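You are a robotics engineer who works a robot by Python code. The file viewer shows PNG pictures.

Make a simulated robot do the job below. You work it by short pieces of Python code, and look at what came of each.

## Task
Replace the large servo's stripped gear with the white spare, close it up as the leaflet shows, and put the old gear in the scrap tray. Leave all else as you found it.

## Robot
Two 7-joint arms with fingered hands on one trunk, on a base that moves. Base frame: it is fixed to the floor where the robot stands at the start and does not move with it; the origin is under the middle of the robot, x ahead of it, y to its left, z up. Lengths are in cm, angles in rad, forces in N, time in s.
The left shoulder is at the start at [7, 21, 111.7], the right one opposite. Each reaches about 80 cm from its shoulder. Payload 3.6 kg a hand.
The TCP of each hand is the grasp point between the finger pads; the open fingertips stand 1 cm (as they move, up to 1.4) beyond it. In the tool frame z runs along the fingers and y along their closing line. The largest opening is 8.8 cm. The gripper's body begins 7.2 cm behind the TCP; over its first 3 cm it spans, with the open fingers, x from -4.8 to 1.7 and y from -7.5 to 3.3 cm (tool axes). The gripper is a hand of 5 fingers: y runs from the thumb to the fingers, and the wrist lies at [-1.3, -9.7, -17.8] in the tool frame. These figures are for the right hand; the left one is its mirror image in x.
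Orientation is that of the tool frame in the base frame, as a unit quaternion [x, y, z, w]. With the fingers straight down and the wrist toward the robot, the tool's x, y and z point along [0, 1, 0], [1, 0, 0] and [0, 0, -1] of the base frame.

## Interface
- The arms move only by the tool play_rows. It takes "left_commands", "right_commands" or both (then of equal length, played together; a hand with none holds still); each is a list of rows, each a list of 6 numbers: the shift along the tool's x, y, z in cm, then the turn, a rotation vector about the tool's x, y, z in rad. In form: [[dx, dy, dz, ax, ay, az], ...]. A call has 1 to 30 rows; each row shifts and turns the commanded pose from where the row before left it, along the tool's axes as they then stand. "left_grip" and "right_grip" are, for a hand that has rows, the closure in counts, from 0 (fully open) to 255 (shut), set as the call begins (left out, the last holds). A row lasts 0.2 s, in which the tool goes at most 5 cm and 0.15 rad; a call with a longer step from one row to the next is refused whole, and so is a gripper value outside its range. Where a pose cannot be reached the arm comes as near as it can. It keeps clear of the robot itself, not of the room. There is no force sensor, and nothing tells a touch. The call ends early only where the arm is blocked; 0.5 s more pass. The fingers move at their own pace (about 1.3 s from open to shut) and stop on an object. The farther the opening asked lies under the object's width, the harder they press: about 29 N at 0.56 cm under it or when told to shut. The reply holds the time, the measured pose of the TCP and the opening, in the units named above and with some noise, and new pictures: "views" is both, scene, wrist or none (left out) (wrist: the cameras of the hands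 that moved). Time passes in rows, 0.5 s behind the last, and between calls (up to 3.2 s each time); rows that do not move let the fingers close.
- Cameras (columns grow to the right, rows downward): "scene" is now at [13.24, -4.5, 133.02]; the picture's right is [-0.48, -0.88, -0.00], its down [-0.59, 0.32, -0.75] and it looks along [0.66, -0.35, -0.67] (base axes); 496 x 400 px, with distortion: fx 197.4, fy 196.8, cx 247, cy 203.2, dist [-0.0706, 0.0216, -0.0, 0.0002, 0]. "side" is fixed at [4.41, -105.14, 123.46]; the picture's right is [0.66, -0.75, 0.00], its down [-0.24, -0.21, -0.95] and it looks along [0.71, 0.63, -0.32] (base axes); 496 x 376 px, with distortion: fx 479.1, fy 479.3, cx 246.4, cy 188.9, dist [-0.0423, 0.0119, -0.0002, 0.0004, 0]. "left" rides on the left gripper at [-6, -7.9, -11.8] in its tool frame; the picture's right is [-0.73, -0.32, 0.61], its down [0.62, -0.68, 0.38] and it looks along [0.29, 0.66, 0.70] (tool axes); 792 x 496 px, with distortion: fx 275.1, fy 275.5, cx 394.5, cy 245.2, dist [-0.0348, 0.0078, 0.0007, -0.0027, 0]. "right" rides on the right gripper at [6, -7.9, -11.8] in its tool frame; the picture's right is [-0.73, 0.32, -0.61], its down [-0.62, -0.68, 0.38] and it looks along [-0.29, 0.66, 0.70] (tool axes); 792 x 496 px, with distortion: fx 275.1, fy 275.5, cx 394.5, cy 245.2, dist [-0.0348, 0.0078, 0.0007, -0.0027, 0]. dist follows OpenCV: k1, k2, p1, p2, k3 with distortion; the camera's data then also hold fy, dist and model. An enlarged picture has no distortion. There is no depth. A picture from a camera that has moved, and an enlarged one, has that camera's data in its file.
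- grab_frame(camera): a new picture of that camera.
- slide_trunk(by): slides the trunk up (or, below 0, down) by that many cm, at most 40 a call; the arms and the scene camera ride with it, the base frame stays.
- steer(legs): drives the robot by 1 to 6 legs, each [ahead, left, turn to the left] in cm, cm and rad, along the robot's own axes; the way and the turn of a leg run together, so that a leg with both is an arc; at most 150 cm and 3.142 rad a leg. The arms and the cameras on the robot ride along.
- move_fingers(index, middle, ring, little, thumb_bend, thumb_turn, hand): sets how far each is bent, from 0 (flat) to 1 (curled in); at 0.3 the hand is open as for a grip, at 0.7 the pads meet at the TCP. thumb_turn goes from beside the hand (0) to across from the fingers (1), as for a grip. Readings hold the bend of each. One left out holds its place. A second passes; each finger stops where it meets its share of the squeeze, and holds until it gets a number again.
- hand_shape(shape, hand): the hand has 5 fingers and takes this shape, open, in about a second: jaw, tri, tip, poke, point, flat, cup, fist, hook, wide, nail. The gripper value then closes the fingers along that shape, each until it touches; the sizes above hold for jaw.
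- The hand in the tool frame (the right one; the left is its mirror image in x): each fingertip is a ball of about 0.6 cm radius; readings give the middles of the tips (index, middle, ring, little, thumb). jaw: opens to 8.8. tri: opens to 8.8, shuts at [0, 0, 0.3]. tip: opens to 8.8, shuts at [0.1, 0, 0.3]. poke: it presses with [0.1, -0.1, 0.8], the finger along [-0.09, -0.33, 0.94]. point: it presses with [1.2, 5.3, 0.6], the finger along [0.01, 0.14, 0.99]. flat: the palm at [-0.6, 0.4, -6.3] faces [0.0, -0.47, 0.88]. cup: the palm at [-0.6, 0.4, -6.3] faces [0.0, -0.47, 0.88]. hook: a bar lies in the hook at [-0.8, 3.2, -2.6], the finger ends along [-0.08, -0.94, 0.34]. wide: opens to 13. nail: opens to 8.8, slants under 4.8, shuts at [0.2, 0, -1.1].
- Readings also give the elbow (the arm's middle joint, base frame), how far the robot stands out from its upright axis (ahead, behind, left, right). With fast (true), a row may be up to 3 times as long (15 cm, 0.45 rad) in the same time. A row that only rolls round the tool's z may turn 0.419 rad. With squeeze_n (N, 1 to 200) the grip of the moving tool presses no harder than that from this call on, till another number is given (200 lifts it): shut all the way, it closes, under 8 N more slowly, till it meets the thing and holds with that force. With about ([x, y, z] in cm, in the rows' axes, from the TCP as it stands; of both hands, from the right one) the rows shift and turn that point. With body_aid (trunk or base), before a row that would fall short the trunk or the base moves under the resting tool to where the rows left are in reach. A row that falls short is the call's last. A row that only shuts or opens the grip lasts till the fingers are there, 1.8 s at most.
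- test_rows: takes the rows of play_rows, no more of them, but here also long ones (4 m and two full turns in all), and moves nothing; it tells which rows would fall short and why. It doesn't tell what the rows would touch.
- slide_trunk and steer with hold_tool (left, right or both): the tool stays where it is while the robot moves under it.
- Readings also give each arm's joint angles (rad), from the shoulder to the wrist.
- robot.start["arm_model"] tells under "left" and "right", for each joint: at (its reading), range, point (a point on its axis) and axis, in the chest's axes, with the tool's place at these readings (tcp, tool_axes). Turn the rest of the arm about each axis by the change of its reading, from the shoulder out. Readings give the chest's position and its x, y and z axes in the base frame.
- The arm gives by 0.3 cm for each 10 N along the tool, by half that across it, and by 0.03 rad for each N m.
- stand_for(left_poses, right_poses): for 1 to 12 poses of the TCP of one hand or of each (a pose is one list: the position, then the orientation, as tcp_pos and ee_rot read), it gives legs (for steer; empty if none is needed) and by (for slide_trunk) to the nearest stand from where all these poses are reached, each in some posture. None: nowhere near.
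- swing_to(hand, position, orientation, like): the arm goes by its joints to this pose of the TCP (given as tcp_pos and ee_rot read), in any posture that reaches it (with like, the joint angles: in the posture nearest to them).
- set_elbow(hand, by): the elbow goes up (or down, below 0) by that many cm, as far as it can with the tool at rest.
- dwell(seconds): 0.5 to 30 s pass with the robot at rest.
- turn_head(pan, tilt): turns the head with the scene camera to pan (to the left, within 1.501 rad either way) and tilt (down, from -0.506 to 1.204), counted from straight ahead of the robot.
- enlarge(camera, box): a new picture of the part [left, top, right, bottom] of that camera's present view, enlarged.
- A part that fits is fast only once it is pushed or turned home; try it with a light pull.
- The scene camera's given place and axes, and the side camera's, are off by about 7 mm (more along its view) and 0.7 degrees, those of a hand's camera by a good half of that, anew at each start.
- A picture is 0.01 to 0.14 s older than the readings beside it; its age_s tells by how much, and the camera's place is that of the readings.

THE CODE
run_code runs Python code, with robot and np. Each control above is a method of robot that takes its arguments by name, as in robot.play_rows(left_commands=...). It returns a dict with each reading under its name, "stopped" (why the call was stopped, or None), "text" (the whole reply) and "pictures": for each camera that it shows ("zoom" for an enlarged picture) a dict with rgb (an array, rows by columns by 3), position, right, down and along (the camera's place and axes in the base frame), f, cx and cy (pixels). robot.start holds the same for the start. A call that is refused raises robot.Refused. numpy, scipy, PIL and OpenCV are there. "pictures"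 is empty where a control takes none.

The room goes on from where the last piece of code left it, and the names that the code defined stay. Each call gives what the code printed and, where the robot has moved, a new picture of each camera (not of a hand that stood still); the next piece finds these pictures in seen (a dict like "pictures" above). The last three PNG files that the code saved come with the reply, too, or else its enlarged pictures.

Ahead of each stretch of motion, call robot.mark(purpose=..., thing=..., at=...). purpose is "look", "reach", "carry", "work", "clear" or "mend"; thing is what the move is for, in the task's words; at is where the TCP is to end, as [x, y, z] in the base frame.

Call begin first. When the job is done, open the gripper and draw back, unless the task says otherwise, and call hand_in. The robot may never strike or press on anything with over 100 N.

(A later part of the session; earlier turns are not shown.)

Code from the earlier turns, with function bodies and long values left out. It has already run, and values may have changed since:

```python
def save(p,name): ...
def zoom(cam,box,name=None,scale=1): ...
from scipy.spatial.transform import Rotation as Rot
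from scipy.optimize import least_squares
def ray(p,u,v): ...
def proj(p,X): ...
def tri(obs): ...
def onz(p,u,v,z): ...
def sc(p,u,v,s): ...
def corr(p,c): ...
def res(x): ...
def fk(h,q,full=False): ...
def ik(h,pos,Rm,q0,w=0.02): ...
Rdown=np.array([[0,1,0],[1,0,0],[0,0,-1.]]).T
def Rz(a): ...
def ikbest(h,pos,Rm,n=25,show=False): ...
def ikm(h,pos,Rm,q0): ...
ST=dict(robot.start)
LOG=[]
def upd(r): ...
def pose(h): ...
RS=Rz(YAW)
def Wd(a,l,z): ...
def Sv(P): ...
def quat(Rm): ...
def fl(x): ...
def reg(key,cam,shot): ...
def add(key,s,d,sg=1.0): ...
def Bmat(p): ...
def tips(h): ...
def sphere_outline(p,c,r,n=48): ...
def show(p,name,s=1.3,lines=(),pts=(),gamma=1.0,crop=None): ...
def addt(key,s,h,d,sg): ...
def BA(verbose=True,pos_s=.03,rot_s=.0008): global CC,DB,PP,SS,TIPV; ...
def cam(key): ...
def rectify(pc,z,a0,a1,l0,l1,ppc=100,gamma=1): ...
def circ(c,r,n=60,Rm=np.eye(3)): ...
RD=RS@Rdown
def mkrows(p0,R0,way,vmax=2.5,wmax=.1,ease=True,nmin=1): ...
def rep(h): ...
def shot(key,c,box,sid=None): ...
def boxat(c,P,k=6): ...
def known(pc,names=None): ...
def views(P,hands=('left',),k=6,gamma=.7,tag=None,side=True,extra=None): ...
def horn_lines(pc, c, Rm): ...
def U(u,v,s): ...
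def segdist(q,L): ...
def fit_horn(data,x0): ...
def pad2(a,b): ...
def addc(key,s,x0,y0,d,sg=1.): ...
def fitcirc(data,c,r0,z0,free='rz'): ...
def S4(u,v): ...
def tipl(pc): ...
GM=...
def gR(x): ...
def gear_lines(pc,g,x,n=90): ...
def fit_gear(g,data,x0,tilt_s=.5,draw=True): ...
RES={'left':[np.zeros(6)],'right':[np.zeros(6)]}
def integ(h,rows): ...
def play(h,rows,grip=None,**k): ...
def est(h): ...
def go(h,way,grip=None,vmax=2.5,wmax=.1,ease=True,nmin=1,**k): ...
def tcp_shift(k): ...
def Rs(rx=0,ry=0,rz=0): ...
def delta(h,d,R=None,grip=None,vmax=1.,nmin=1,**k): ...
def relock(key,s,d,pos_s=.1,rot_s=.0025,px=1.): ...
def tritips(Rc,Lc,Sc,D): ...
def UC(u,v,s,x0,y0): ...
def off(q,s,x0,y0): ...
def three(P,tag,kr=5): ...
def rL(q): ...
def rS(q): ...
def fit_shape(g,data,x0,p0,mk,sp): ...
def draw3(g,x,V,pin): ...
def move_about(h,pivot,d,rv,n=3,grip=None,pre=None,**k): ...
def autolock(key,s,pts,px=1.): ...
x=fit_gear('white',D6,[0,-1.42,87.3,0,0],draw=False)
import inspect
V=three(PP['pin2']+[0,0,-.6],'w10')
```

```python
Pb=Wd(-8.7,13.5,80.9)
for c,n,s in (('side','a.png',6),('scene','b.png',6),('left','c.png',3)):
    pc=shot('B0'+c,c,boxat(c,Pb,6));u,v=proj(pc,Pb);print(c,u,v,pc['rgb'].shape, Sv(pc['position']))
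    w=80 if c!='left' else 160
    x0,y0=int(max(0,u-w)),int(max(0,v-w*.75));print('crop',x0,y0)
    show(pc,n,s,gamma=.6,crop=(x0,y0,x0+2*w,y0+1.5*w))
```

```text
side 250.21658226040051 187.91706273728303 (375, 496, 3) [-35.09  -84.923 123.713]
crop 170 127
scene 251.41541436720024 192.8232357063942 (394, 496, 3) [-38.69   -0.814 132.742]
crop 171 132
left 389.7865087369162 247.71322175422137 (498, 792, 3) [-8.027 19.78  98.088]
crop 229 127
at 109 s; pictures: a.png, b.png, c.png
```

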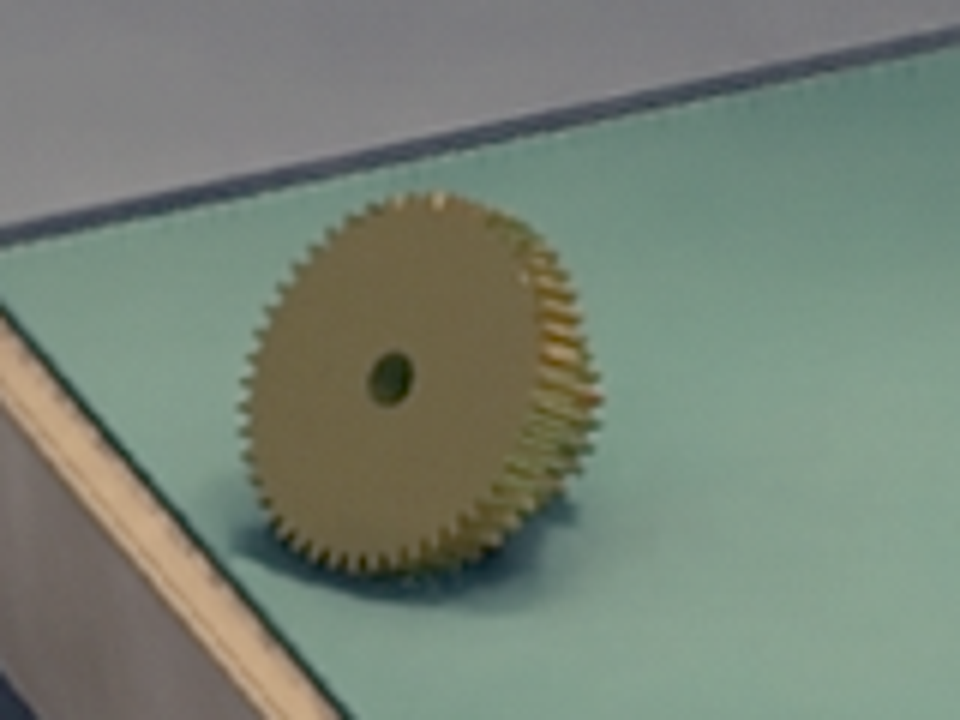

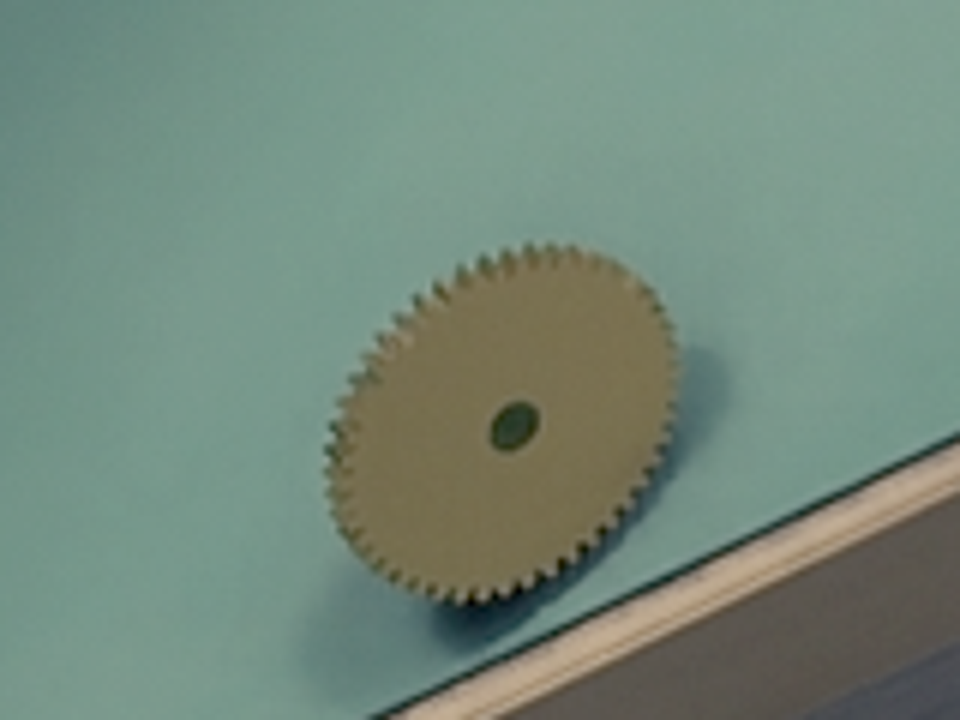

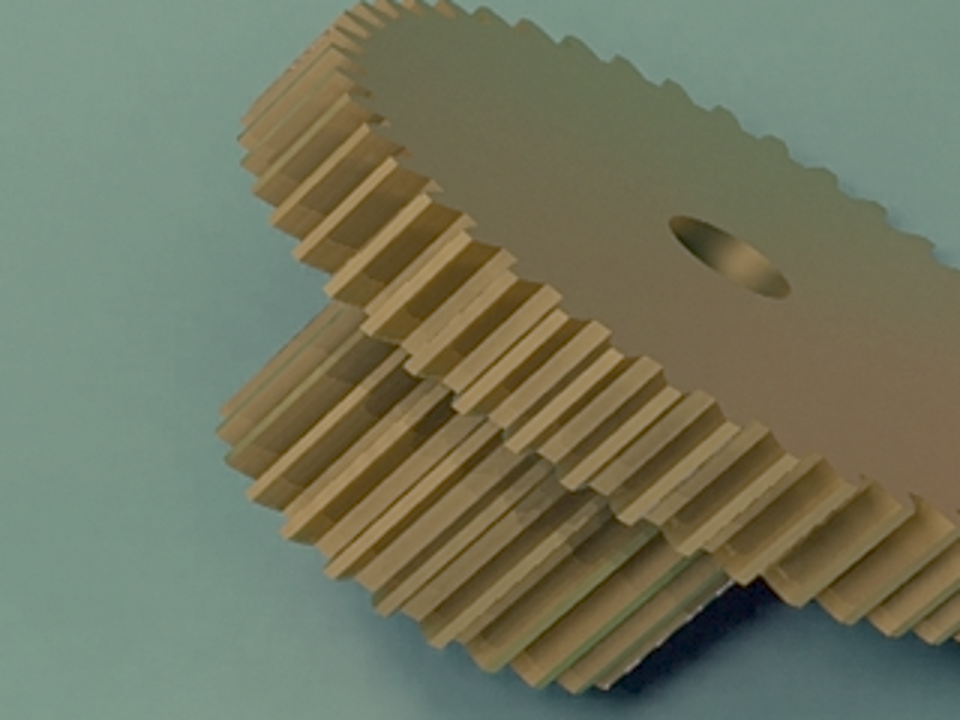

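```python
show(cam('B0left'),'c.png',1.3,gamma=.6)
# wider context pictures
pc=shot('B0sw','scene',boxat('scene',Wd(-4,10,81),2.6));show(pc,'a.png',2,gamma=.7)
pc=shot('B0sd','side',boxat('side',Wd(-4,10,84),2.6));show(pc,'b.png',2,gamma=.7)
```

```text
at 109 s; pictures: c.png, a.png, b.png
```

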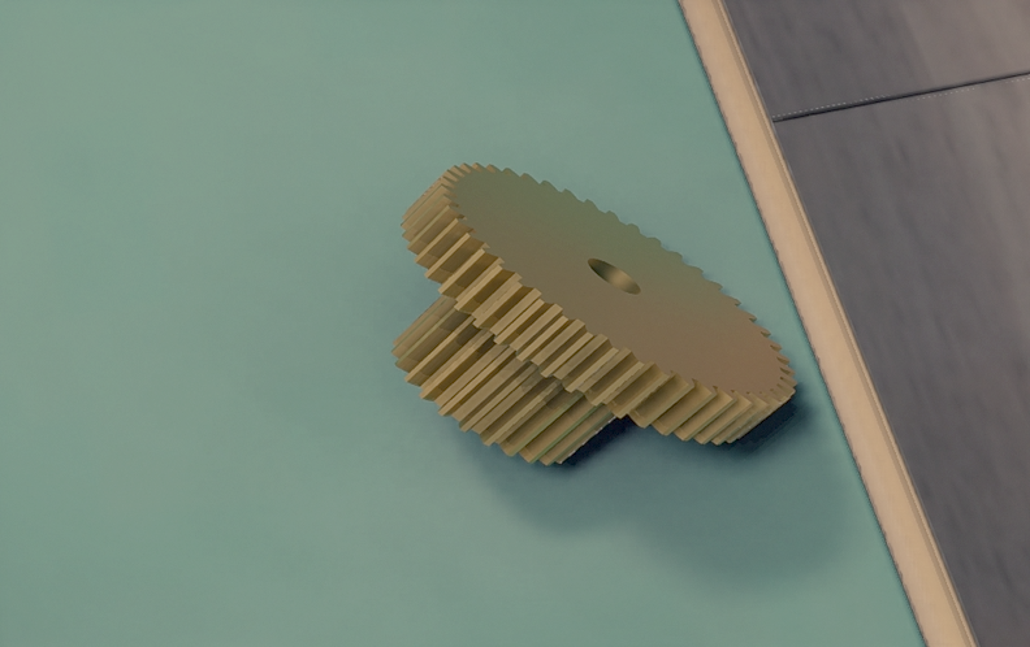

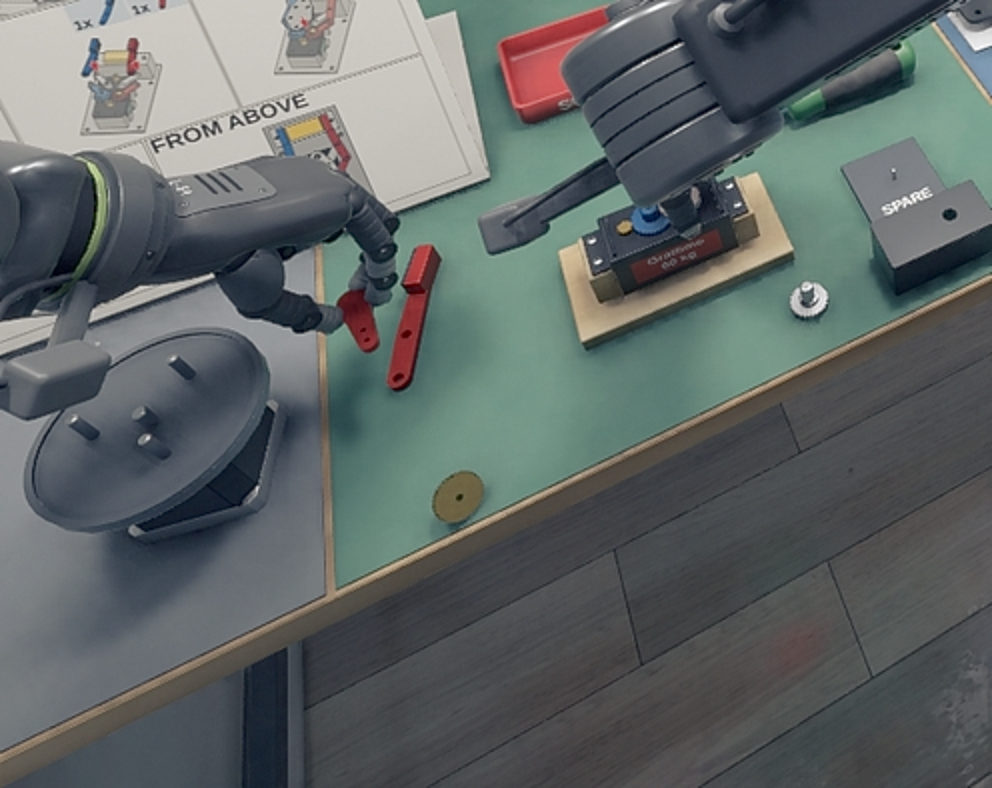

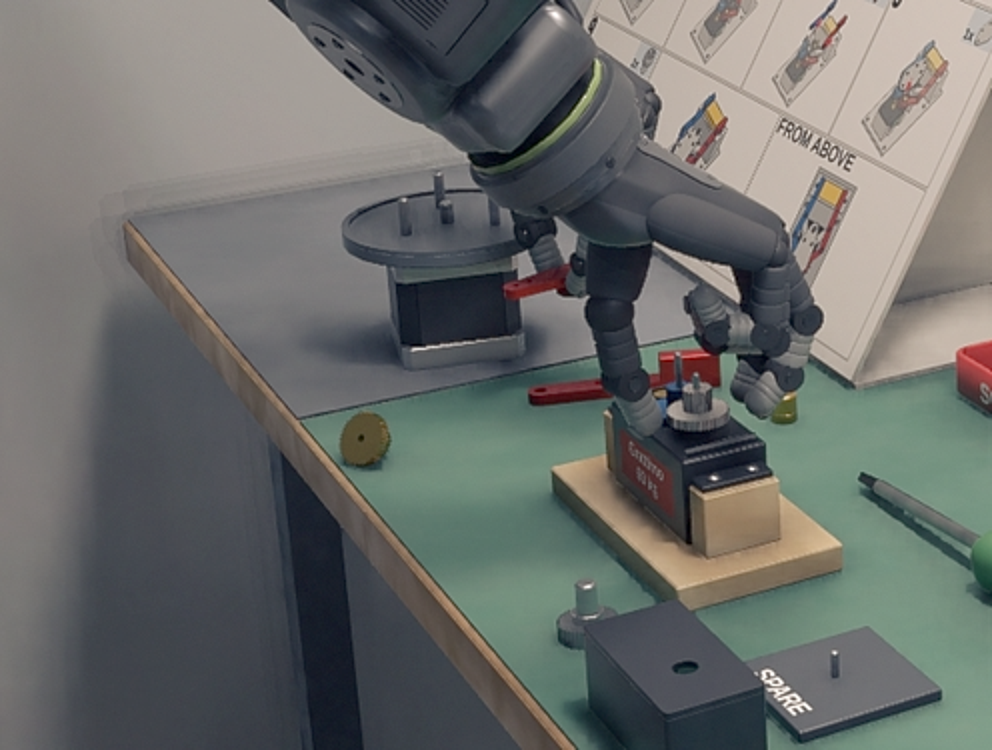

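```python
Sc,Cc,Lc=cam('B0side'),cam('B0scene'),cam('B0left')
obsS=[UC(*q,6,170,127) for q in [(430,192),(360,208),(295,262),(250,340),(238,408),(243,470),(275,540),(330,574),(385,578)]]
obsC=[UC(*q,6,171,132) for q in [(555,242),(630,265),(675,335),(682,400),(655,470),(600,537),(530,588),(470,603)]]
obsL=[U(*q,1.3) for q in [(465,163),(545,182),(635,224),(720,284),(778,345),(795,380)]]
obsL2=[U(*q,1.3) for q in [(401,225),(414,263),(454,308),(509,347),(572,391),(640,424),(700,443)]]
obsL3=[U(*q,1.3) for q in [(391,350),(405,380),(440,414),(487,445),(530,463)]]
cS,cC,cL=UC(391,379,6,170,127),UC(515,427,6,171,132),U(614,276,1.3)
X,e=tri([(Sc,)+cS,(Cc,)+cC,(Lc,)+cL]);print(Sv(X),e)
def f(x):
    out=[]
    for pc,c,w,dd in ((Sc,cS,1,{'wb':obsS}),(Cc,cC,.5,{'wb':obsC}),(Lc,cL,.4,{'wb':obsL,'wt':obsL2,'top':obsL3})):
        L=gear_lines(pc,'brass',x,150);off=proj(pc,Wd(*x[:3]))-c
        out+=list(.3*w*off)
        for k,q in dd.items(): out+=[w*segdist(np.array(p)+off,L[k]) for p in q]
    return np.array(out)
az,el=.6,-.58;ax=np.array([np.cos(az)*np.cos(el),np.sin(az)*np.cos(el),np.sin(el)]);rv=np.cross([0,0,1],ax);rv=rv/np.linalg.norm(rv)*np.arccos(ax[2])
s=least_squares(f,np.r_[Sv(X),rv[:2]]);xb=s.x;ax=RS.T@gR(xb)[:,2]
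print(xb,'rms',np.sqrt(np.mean(s.fun**2)),'axis',ax,'az',np.degrees(np.arctan2(ax[1],ax[0])),'el',np.degrees(np.arcsin(ax[2])))
for k,(r_,z_) in GM['brass'].items():
    P=Sv(Wd(*xb[:3])+circ([0,0,z_],r_,90)@gR(xb).T);print(k,'lowest',P[P[:,2].argmin()],'min a',P[:,0].min())
show(Lc,'c.png',1.3,gamma=.6,lines=gear_lines(Lc,'brass',xb).values())
show(Sc,'a.png',6,gamma=.6,crop=(170,127,330,247),lines=gear_lines(Sc,'brass',xb).values())
for q in [(680,0),(800,325),(922,646),(722,0),(975,646)]: print(Sv(onz(Lc,*U(*q,1.3),80.0)))
```

```text
[-9.336 13.322 81.031] [0.016 0.01  0.016]
[-9.363 13.333 81.117 -1.037  1.868] rms 0.5814506931332768 axis [ 0.738  0.41  -0.536] az 29.035297912975686 el -32.41417381610819
wb lowest [-9.918 13.008 80.104] min a -10.172371898606455
wt lowest [-9.623 13.172 79.89 ] min a -9.877132855522076
pb lowest [-9.369 13.321 80.354] min a -9.506237746709944
top lowest [-8.756 13.661 79.909] min a -8.893616732309853
[-10.333  10.842  80.   ]
[-10.321  13.519  80.   ]
[-10.328  15.79   80.   ]
[-10.56   10.916  80.   ]
[-10.574  15.815  80.   ]
at 109 s; pictures: c.png, a.png
```

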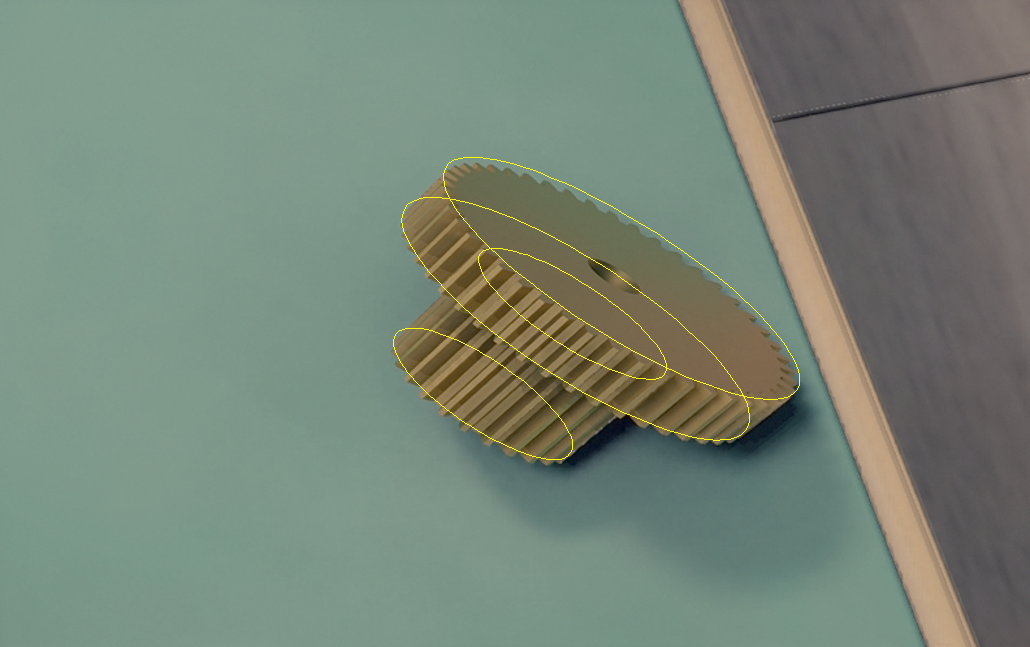

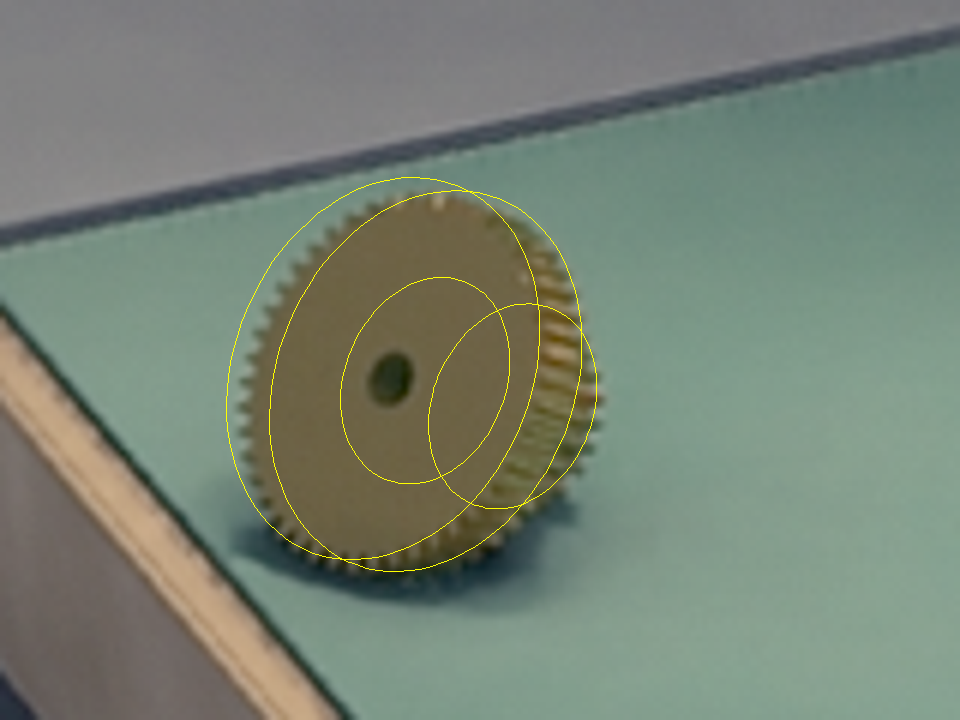

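```python
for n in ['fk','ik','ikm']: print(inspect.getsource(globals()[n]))
am=robot.start['arm_model']['right'];print(am.keys() if isinstance(am,dict) else type(am))
try: print([np.round(j['range'],2).tolist() for j in am['joints']])
except Exception as e: print(am)
print({k:v for k,v in ST.items() if k not in('text',)})
```

```text
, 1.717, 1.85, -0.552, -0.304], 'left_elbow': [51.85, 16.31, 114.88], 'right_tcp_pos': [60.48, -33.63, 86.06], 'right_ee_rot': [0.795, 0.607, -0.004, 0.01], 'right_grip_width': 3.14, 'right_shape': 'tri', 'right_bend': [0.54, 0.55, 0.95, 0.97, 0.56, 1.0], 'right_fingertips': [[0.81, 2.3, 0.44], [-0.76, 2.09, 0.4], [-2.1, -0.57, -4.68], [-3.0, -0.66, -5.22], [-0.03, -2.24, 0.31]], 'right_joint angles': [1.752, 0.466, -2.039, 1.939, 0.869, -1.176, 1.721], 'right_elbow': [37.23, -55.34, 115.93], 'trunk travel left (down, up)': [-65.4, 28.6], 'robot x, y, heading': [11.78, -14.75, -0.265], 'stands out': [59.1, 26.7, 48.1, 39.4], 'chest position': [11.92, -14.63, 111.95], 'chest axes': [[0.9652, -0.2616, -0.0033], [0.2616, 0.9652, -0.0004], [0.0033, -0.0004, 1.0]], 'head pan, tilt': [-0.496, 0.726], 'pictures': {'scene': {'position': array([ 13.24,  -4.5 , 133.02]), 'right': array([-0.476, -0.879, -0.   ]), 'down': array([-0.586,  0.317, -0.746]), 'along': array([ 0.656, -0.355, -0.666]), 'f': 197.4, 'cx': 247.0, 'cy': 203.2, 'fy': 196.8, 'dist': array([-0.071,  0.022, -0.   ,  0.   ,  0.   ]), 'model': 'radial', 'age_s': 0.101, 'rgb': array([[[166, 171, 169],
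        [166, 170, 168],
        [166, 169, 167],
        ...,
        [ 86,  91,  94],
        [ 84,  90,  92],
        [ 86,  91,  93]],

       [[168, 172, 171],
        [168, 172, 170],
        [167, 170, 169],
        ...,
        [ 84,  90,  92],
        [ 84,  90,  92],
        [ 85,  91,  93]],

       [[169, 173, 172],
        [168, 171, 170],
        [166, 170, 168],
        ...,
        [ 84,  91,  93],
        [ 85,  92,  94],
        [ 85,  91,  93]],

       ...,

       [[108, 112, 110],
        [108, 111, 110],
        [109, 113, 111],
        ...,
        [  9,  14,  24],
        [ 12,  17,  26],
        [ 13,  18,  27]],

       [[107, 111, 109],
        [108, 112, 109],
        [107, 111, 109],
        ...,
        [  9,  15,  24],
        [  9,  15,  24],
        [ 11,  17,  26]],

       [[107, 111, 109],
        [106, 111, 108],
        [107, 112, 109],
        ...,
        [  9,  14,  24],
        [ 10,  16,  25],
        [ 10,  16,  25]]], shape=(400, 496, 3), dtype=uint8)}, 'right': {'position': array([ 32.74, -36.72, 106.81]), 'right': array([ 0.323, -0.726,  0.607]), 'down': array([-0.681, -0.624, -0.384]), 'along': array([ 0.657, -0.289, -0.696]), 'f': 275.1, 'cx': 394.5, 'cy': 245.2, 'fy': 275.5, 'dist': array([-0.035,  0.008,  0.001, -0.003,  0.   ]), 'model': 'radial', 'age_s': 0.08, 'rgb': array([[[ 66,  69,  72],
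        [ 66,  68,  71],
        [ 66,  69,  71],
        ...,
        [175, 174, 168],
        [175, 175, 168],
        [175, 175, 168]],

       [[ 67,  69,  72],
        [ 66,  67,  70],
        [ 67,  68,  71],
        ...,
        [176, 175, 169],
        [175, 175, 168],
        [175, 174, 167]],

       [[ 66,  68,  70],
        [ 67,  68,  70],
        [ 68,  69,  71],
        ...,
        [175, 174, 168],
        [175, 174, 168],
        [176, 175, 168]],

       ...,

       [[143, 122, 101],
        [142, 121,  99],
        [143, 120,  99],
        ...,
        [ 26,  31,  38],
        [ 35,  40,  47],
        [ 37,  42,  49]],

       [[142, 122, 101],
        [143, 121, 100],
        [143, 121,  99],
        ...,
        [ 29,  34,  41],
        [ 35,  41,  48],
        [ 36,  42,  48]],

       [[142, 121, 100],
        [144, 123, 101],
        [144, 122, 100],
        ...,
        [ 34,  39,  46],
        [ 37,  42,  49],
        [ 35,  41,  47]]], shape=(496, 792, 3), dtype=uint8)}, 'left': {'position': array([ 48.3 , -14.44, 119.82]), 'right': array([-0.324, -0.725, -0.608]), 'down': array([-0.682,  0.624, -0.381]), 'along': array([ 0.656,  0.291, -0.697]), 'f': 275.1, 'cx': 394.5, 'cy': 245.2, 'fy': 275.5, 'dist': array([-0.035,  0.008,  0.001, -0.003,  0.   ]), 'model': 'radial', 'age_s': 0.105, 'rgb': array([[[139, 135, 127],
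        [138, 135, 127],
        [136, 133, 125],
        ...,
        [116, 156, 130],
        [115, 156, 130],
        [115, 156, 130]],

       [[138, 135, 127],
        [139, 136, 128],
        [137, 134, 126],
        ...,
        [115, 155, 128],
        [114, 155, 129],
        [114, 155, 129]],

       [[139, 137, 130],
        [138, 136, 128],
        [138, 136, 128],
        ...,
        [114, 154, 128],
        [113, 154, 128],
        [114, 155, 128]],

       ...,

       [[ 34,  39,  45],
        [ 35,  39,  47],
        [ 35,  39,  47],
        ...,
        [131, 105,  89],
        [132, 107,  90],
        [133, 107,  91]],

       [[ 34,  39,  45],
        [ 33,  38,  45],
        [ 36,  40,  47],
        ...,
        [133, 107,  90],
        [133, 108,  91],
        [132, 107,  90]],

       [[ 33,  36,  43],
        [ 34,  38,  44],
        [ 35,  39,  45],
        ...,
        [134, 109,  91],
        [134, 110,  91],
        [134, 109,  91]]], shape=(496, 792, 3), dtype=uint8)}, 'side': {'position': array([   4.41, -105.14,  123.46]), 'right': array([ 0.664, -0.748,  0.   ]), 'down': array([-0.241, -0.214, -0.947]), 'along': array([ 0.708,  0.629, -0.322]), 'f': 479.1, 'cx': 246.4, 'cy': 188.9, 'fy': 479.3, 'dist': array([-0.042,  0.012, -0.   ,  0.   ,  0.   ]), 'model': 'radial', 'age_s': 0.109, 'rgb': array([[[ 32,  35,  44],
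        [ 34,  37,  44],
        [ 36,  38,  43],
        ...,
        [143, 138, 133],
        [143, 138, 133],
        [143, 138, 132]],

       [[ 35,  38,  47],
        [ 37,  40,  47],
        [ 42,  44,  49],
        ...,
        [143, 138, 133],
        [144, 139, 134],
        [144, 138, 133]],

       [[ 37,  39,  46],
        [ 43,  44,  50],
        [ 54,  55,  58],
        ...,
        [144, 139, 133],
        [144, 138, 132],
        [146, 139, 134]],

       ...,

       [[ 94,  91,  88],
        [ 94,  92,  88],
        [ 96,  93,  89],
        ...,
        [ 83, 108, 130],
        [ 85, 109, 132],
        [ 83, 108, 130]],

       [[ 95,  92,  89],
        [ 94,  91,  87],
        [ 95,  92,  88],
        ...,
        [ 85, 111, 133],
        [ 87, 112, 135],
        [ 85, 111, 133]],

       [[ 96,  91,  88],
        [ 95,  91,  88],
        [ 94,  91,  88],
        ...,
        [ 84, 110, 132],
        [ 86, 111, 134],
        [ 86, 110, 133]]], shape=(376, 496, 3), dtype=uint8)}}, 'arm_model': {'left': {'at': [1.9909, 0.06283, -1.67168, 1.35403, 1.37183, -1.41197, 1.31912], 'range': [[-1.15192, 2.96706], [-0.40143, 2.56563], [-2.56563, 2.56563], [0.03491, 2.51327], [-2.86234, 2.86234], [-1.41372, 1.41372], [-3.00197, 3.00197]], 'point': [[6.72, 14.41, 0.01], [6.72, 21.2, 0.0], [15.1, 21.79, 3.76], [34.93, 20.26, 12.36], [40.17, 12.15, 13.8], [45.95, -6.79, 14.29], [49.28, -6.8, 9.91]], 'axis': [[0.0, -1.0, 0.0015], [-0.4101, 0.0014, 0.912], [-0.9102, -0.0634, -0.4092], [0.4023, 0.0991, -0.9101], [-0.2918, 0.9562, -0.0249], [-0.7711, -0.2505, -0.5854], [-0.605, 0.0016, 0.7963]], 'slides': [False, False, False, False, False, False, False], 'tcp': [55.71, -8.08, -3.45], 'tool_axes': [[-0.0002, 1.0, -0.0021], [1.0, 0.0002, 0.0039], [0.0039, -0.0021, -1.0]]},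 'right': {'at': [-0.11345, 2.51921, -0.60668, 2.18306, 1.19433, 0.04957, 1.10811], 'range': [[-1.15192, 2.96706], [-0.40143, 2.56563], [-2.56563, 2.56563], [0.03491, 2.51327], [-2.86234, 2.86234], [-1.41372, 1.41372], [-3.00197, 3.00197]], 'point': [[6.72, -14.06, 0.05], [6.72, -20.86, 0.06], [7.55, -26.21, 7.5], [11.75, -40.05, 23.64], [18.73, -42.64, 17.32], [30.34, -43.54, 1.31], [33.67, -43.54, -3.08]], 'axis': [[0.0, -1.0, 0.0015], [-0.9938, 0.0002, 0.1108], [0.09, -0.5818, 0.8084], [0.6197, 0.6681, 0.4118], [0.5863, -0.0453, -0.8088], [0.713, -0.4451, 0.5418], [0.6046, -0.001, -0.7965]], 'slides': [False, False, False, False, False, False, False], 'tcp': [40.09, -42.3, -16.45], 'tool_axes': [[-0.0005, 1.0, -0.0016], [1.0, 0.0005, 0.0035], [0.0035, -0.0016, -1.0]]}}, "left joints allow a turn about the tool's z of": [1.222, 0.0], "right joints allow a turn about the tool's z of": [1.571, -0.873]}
at 109 s; pictures: none, as the robot has not moved
```

```python
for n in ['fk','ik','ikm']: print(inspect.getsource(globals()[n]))
print({k:v for k,v in LOG[-1].items() if 'allow' in k})
print(Sv(np.array(ST['right_elbow'])),Sv(np.array(ST['left_elbow'])))
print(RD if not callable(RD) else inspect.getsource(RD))
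```

```text
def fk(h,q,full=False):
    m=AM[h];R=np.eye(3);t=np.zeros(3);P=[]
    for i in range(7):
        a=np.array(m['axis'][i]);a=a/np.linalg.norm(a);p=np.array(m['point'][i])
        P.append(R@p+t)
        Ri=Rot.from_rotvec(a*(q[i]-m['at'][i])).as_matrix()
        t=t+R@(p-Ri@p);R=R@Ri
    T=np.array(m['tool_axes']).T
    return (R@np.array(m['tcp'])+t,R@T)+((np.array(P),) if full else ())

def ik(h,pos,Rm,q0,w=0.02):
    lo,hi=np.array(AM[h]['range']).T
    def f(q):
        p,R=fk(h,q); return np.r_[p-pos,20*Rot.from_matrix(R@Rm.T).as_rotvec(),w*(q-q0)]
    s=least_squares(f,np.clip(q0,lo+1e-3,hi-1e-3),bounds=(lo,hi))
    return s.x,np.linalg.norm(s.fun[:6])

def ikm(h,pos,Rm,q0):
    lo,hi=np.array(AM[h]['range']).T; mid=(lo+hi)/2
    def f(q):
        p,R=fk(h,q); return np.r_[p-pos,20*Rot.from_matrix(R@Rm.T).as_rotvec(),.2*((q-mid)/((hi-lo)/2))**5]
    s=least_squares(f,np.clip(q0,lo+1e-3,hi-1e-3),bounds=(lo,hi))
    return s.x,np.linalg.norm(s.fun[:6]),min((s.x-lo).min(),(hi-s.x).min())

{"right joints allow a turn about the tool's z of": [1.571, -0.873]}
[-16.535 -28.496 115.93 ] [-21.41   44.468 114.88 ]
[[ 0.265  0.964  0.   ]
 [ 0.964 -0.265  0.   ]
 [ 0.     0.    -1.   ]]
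at 109 s; pictures: none, as the robot has not moved
```

```python
def chest(): return np.array(ST['chest position']),np.array(ST['chest axes']).T
def Ryr(psi,phi,pit=0): return RS@(Rot.from_euler('z',psi)*Rot.from_euler('y',pit)*Rot.from_euler('x',phi)).as_matrix()@Rdown
def feas(h,P,R,q0=None):
    c,A=chest();q0=np.array(ST[h+'_joint angles']) if q0 is None else q0
    q,e,m=ikm(h,A.T@(P-c),A.T@R,q0);el=Sv(c+A@fk(h,q,True)[2][3]);return q,e,m,el
d=np.radians
q=None
for psi,phi,P in [(0,0,(0,-1.4,91)),(60,0,(-5,6,88)),(90,5,(-9,13.4,84)),(119,0,(-9.2,13.4,81)),(119,10,(-9.2,13.4,81)),(119,20,(-9.2,13.4,81)),(119,30,(-9.2,13.4,81))]:
    q,e,m,el=feas('right',Wd(*P),Ryr(d(psi),d(phi)),q);print(psi,phi,q.round(2),'err',round(e,2),'margin',round(m,2),'elbow',el.round(0))
q0=q
for psi in (119,90,60,30,0):
  q=q0
  for phi in (0,-30,-45,-60,-75):
    q,e,m,el=feas('right',Wd(-4,10,81),Ryr(d(psi),d(phi)),q);print(psi,phi,q.round(2),'err',round(e,2),'margin',round(m,2),'elbow',el.round(0))
```

```text
0 0 [ 1.93  0.47 -2.09  1.96  1.03 -1.11  1.7 ] err 0.0 margin 0.3 elbow [-18. -28. 121.]
60 0 [ 1.46  0.57 -1.63  1.91  1.19 -0.88  0.41] err 0.0 margin 0.54 elbow [-18. -31. 109.]
90 5 [ 1.34  0.33 -1.61  1.64  1.62 -0.87 -0.32] err 0.0 margin 0.54 elbow [-16. -24. 105.]
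119 0 [ 1.35  0.22 -1.69  1.43  1.93 -0.99 -1.05] err 0.0 margin 0.43 elbow [-15. -21. 105.]
119 10 [ 1.4   0.12 -1.76  1.24  2.15 -1.11 -1.11] err 0.0 margin 0.31 elbow [-15. -17. 106.]
119 20 [ 1.42 -0.   -1.87  1.01  2.36 -1.26 -1.18] err 0.0 margin 0.16 elbow [-15. -14. 107.]
119 30 [ 1.5  -0.2  -2.24  0.72  2.83 -1.41 -1.32] err 0.11 margin 0.0 elbow [-16.  -8. 108.]
119 0 [ 1.38  0.23 -1.71  1.24  2.08 -1.07 -1.27] err 0.0 margin 0.35 elbow [-15. -21. 106.]
119 -30 [ 1.09  0.48 -1.43  1.69  1.45 -0.78 -1.2 ] err 0.0 margin 0.64 elbow [-19. -28.  99.]
119 -45 [ 0.86  0.54 -1.26  1.81  1.18 -0.67 -1.28] err 0.0 margin 0.7 elbow [-23. -30.  95.]
119 -60 [ 0.7   0.57 -1.2   1.86  1.04 -0.45 -1.44] err 0.0 margin 0.65 elbow [-27. -31.  92.]
119 -75 [ 0.71  0.62 -1.35  1.83  0.74 -0.09 -1.32] err 0.0 margin 0.68 elbow [-27. -32.  92.]
90 0 [ 1.27  0.37 -1.57  1.52  1.61 -0.87 -0.54] err 0.0 margin 0.55 elbow [-17. -25. 103.]
90 -30 [ 1.09  0.47 -1.5   1.87  0.71 -0.83 -0.19] err 0.0 margin 0.58 elbow [-19. -28.  99.]
90 -45 [ 0.91  0.48 -1.44  1.96  0.29 -0.87 -0.17] err 0.0 margin 0.55 elbow [-22. -28.  95.]
90 -60 [ 0.46  0.39 -1.09  1.98 -0.03 -0.81 -0.56] err 0.0 margin 0.53 elbow [-31. -26.  86.]
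90 -75 [ 0.34  0.38 -1.09  1.93 -0.45 -0.61 -0.46] err 0.0 margin 0.58 elbow [-34. -26.  85.]
60 0 [ 1.25  0.42 -1.59  1.73  1.03 -0.86  0.38] err 0.0 margin 0.56 elbow [-17. -26. 103.]
60 -30 [ 1.46  0.26 -1.94  1.89  0.45 -1.1   0.84] err 0.0 margin 0.31 elbow [-15. -22. 108.]
60 -45 [ 1.61  0.05 -2.19  1.9   0.34 -1.27  1.07] err 0.0 margin 0.15 elbow [-14. -16. 111.]
60 -60 [ 1.75 -0.27 -2.47  1.85  0.4  -1.41  1.32] err 0.02 margin 0.0 elbow [-16.  -7. 115.]
60 -75 [ 1.79 -0.4  -2.57  1.79  0.46 -1.41  1.29] err 2.99 margin 0.0 elbow [-17.  -3. 116.]
30 0 [ 1.45  0.32 -1.86  1.82  0.72 -1.02  1.3 ] err 0.0 margin 0.4 elbow [-15. -24. 108.]
30 -30 [ 1.77 -0.14 -2.25  1.73  0.86 -1.24  1.5 ] err 0.0 margin 0.18 elbow [-15. -10. 116.]
30 -45 [ 1.79 -0.34 -2.36  1.63  0.94 -1.37  1.46] err 0.01 margin 0.04 elbow [-17.  -5. 116.]
30 -60 [ 1.78 -0.4  -2.42  1.58  0.95 -1.41  1.35] err 2.65 margin 0.0 elbow [-18.  -3. 116.]
30 -75 [ 1.77 -0.4  -2.46  1.57  0.89 -1.41  1.22] err 6.44 margin 0.0 elbow [-18.  -3. 115.]
0 0 [ 1.72  0.04 -2.16  1.77  0.91 -1.16  2.02] err 0.0 margin 0.26 elbow [-14. -16. 115.]
0 -30 [ 1.8  -0.36 -2.33  1.43  1.33 -1.36  1.69] err 0.01 margin 0.04 elbow [-17.  -4. 116.]
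0 -45 [ 1.78 -0.4  -2.37  1.37  1.36 -1.41  1.52] err 2.75 margin 0.0 elbow [-18.  -3. 116.]
0 -60 [ 1.79 -0.4  -2.4   1.37  1.35 -1.41  1.39] err 6.64 margin 0.0 elbow [-18.  -3. 116.]
0 -75 [ 1.79 -0.4  -2.44  1.39  1.32 -1.41  1.25] err 10.44 margin 0.0 elbow [-18.  -3. 116.]
at 109 s; pictures: none, as the robot has not moved
```

```python
eb=np.array([.738,.41,-.536]);Bb=np.array([-9.336,13.322,81.031]);Cb=Bb+.2*eb
RP=Ryr(d(119),d(5))
p0,R0=est('right')
way=[(Wd(0,-1.2,89.4),Ryr(d(4),0)),(Wd(-5.5,6.5,88),Ryr(d(70),d(2))),(Wd(Cb[0]+.1,Cb[1]+.05,83.9),RP)]
rows=mkrows(p0,R0,way,vmax=2.5,wmax=.14);print(len(rows))
t=robot.test_rows(right_commands=rows);print(t['text'][:400])
```

```text
21
every row is in reach
right fingertips at the last pose, as now bent (base frame): [[54.2, -14.8, 83.5], [55.8, -14.5, 83.4], [58.1, -16.8, 88.4], [59.1, -16.7, 88.9], [56.1, -19.1, 83.6]]
at 109 s; pictures: scene, side
```

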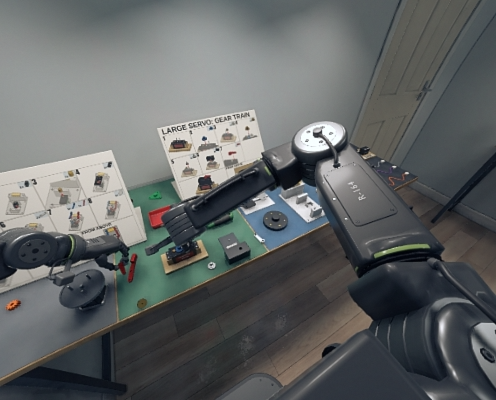

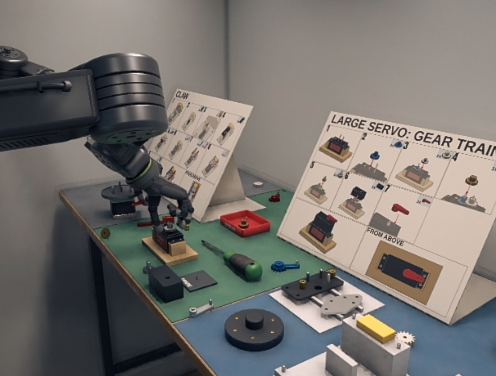

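```python
robot.mark(purpose='mend',thing='brass gear',at=fl(Wd(Cb[0],Cb[1],81.2)))
r=play('right',rows)
r=upd(robot.hand_shape(shape='tip',hand='right'));rep('right')
RES['right']=RES['right'][-1:]
r=delta('right',(0,0,-1.0),grip=150,vmax=.3,nmin=5)
Pb=Wd(*Cb)
V=views(Pb+[0,0,.8],hands=('right','left'),k=4,tag='P0',extra=lambda pc:list(gear_lines(pc,'brass',np.r_[Bb,xb[3:]]).values())+[sphere_outline(pc,t,.6) for t in tips('right')[[0,4]]])
```

```text
right t 114.2 tcp [-8.956 13.469 83.91 ] rot [0.051 0.091 2.078] w 3.14 q [1.464, 0.175, -1.758, 1.382, 2.119, -1.033, -1.059]
   tips [[0.81, 2.3, 0.44], [-0.76, 2.09, 0.4], [-2.09, -0.64, -4.62], [-3.13, -0.67, -5.17], [-0.03, -2.24, 0.31]] [0.54, 0.55, 0.95, 0.96, 0.56, 1.0]
   tipsS [[-10.81, 15.07, 83.54], [-9.34, 15.65, 83.44], [-7.86, 11.51, 83.6]]
   meas-cmd [ 0.205  0.032 -0.135 -0.002 -0.     0.005] mean [ 0.128  0.027 -0.124 -0.001  0.001  0.003]
right t 115.1 tcp [-8.934 13.465 83.92 ] rot [0.048 0.087 2.078] w 8.16 q [1.466, 0.175, -1.758, 1.382, 2.117, -1.031, -1.059]
   tips [[0.13, 4.76, 0.16], [-0.66, -0.32, -3.58], [-2.09, -0.64, -4.62], [-3.13, -0.67, -5.17], [0.0, -4.92, 0.27]] [0.31, 0.9, 0.95, 0.96, 0.33, 0.98]
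   tipsS [[-11.38, 17.55, 83.76], [-7.95, 13.66, 87.43], [-6.56, 9.16, 83.66]]
right t 116.8 tcp [-9.046 13.455 83.02 ] rot [0.048 0.087 2.078] w 3.48 q [1.443, 0.173, -1.763, 1.375, 2.105, -1.021, -1.068]
   tips [[-0.02, 2.4, 0.4], [-0.64, -0.24, -3.99], [-2.09, -0.64, -4.62], [-3.13, -0.67, -5.17], [0.02, -2.4, 0.37]] [0.53, 0.93, 0.95, 0.96, 0.54, 1.0]
   tipsS [[-10.23, 15.54, 82.61], [-8.09, 13.72, 86.94], [-7.92, 11.33, 82.66]]
   meas-cmd [ 0.116  0.015 -0.025 -0.001 -0.004  0.005] mean [ 0.161  0.024 -0.08  -0.002 -0.002  0.005]
at 117 s; pictures: scene, right, side, a.png, b.png, c.png
```

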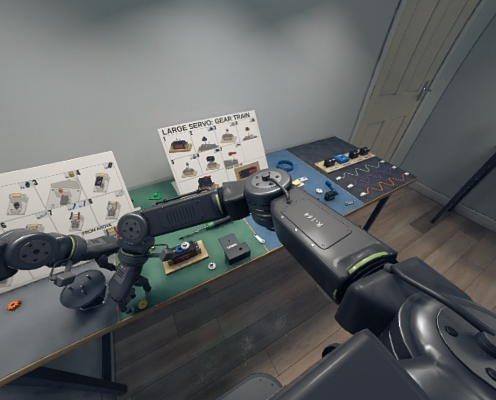

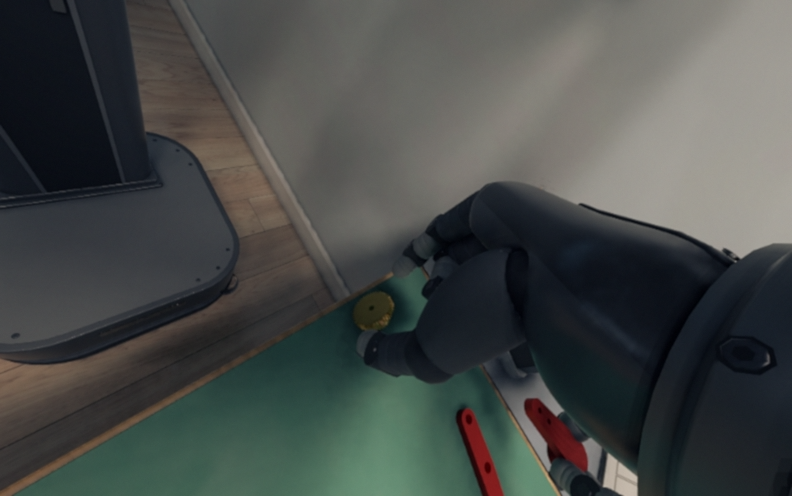

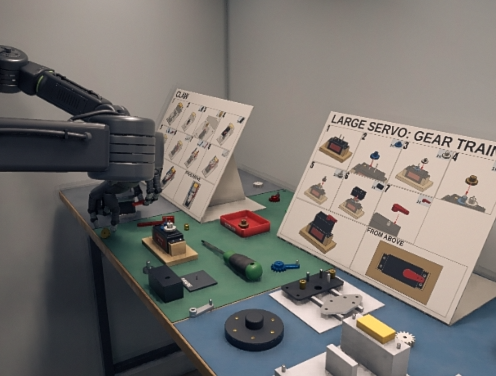

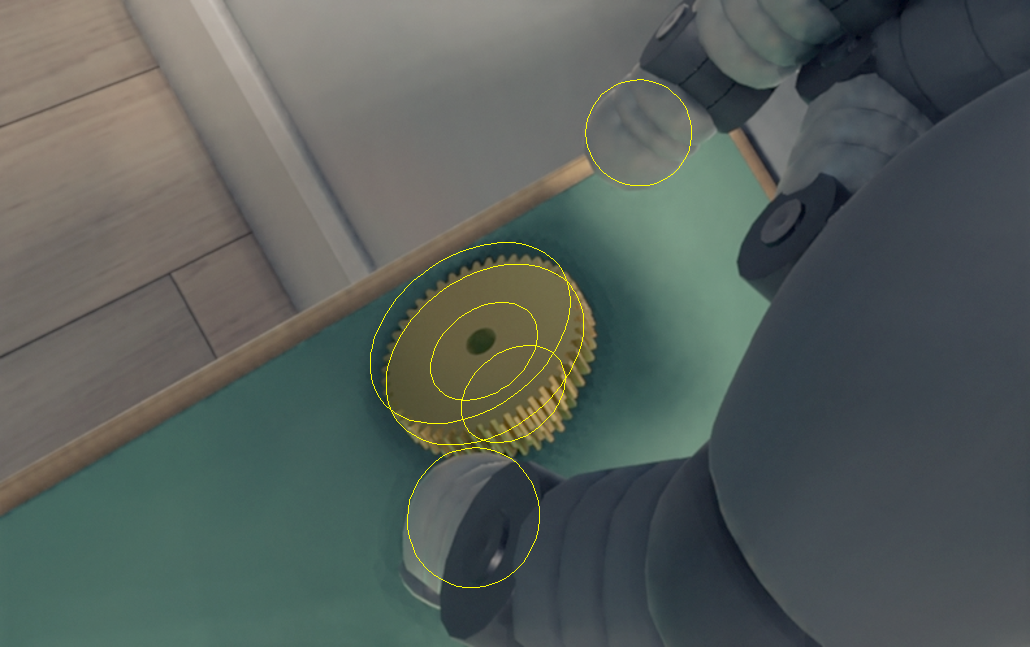

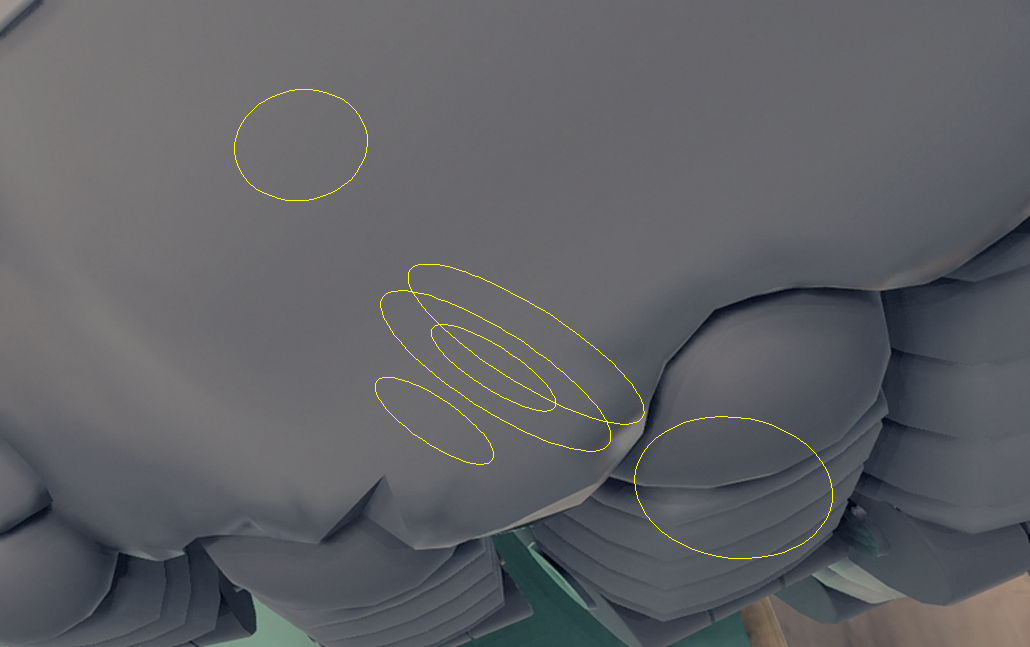

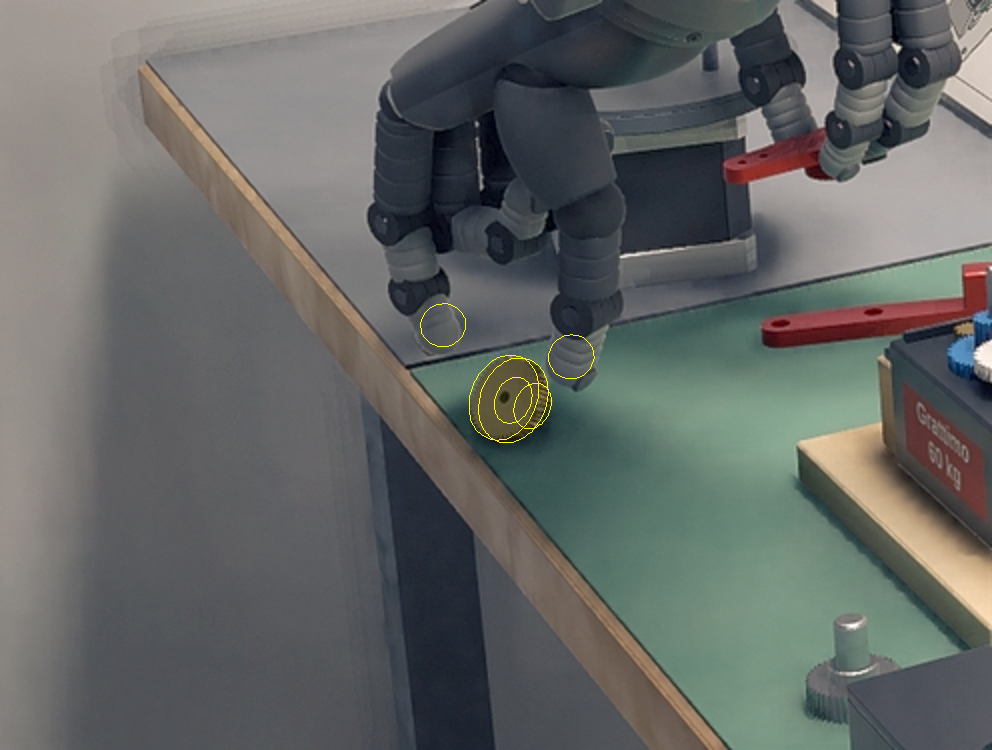

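```python
xb=np.r_[Bb,xb[3:]]
def trio(tag,P,extra=None):
    o={}
    o['right']=pc=shot(tag+'right','right',boxat('right',P,5));show(pc,'a.png',1.3,gamma=.6,lines=extra(pc) if extra else ())
    o['scene']=pc=shot(tag+'scene','scene',boxat('scene',P,6));show(pc,'b.png',3,gamma=.6,crop=(90,60,410,330),lines=extra(pc) if extra else ())
    o['side']=pc=shot(tag+'side','side',boxat('side',P,6));show(pc,'c.png',5,gamma=.6,crop=(150,110,350,260),lines=extra(pc) if extra else ())
    return o
V=trio('P1',Pb+[0,0,1])
```

```text
at 117 s; pictures: a.png, b.png, c.png
```

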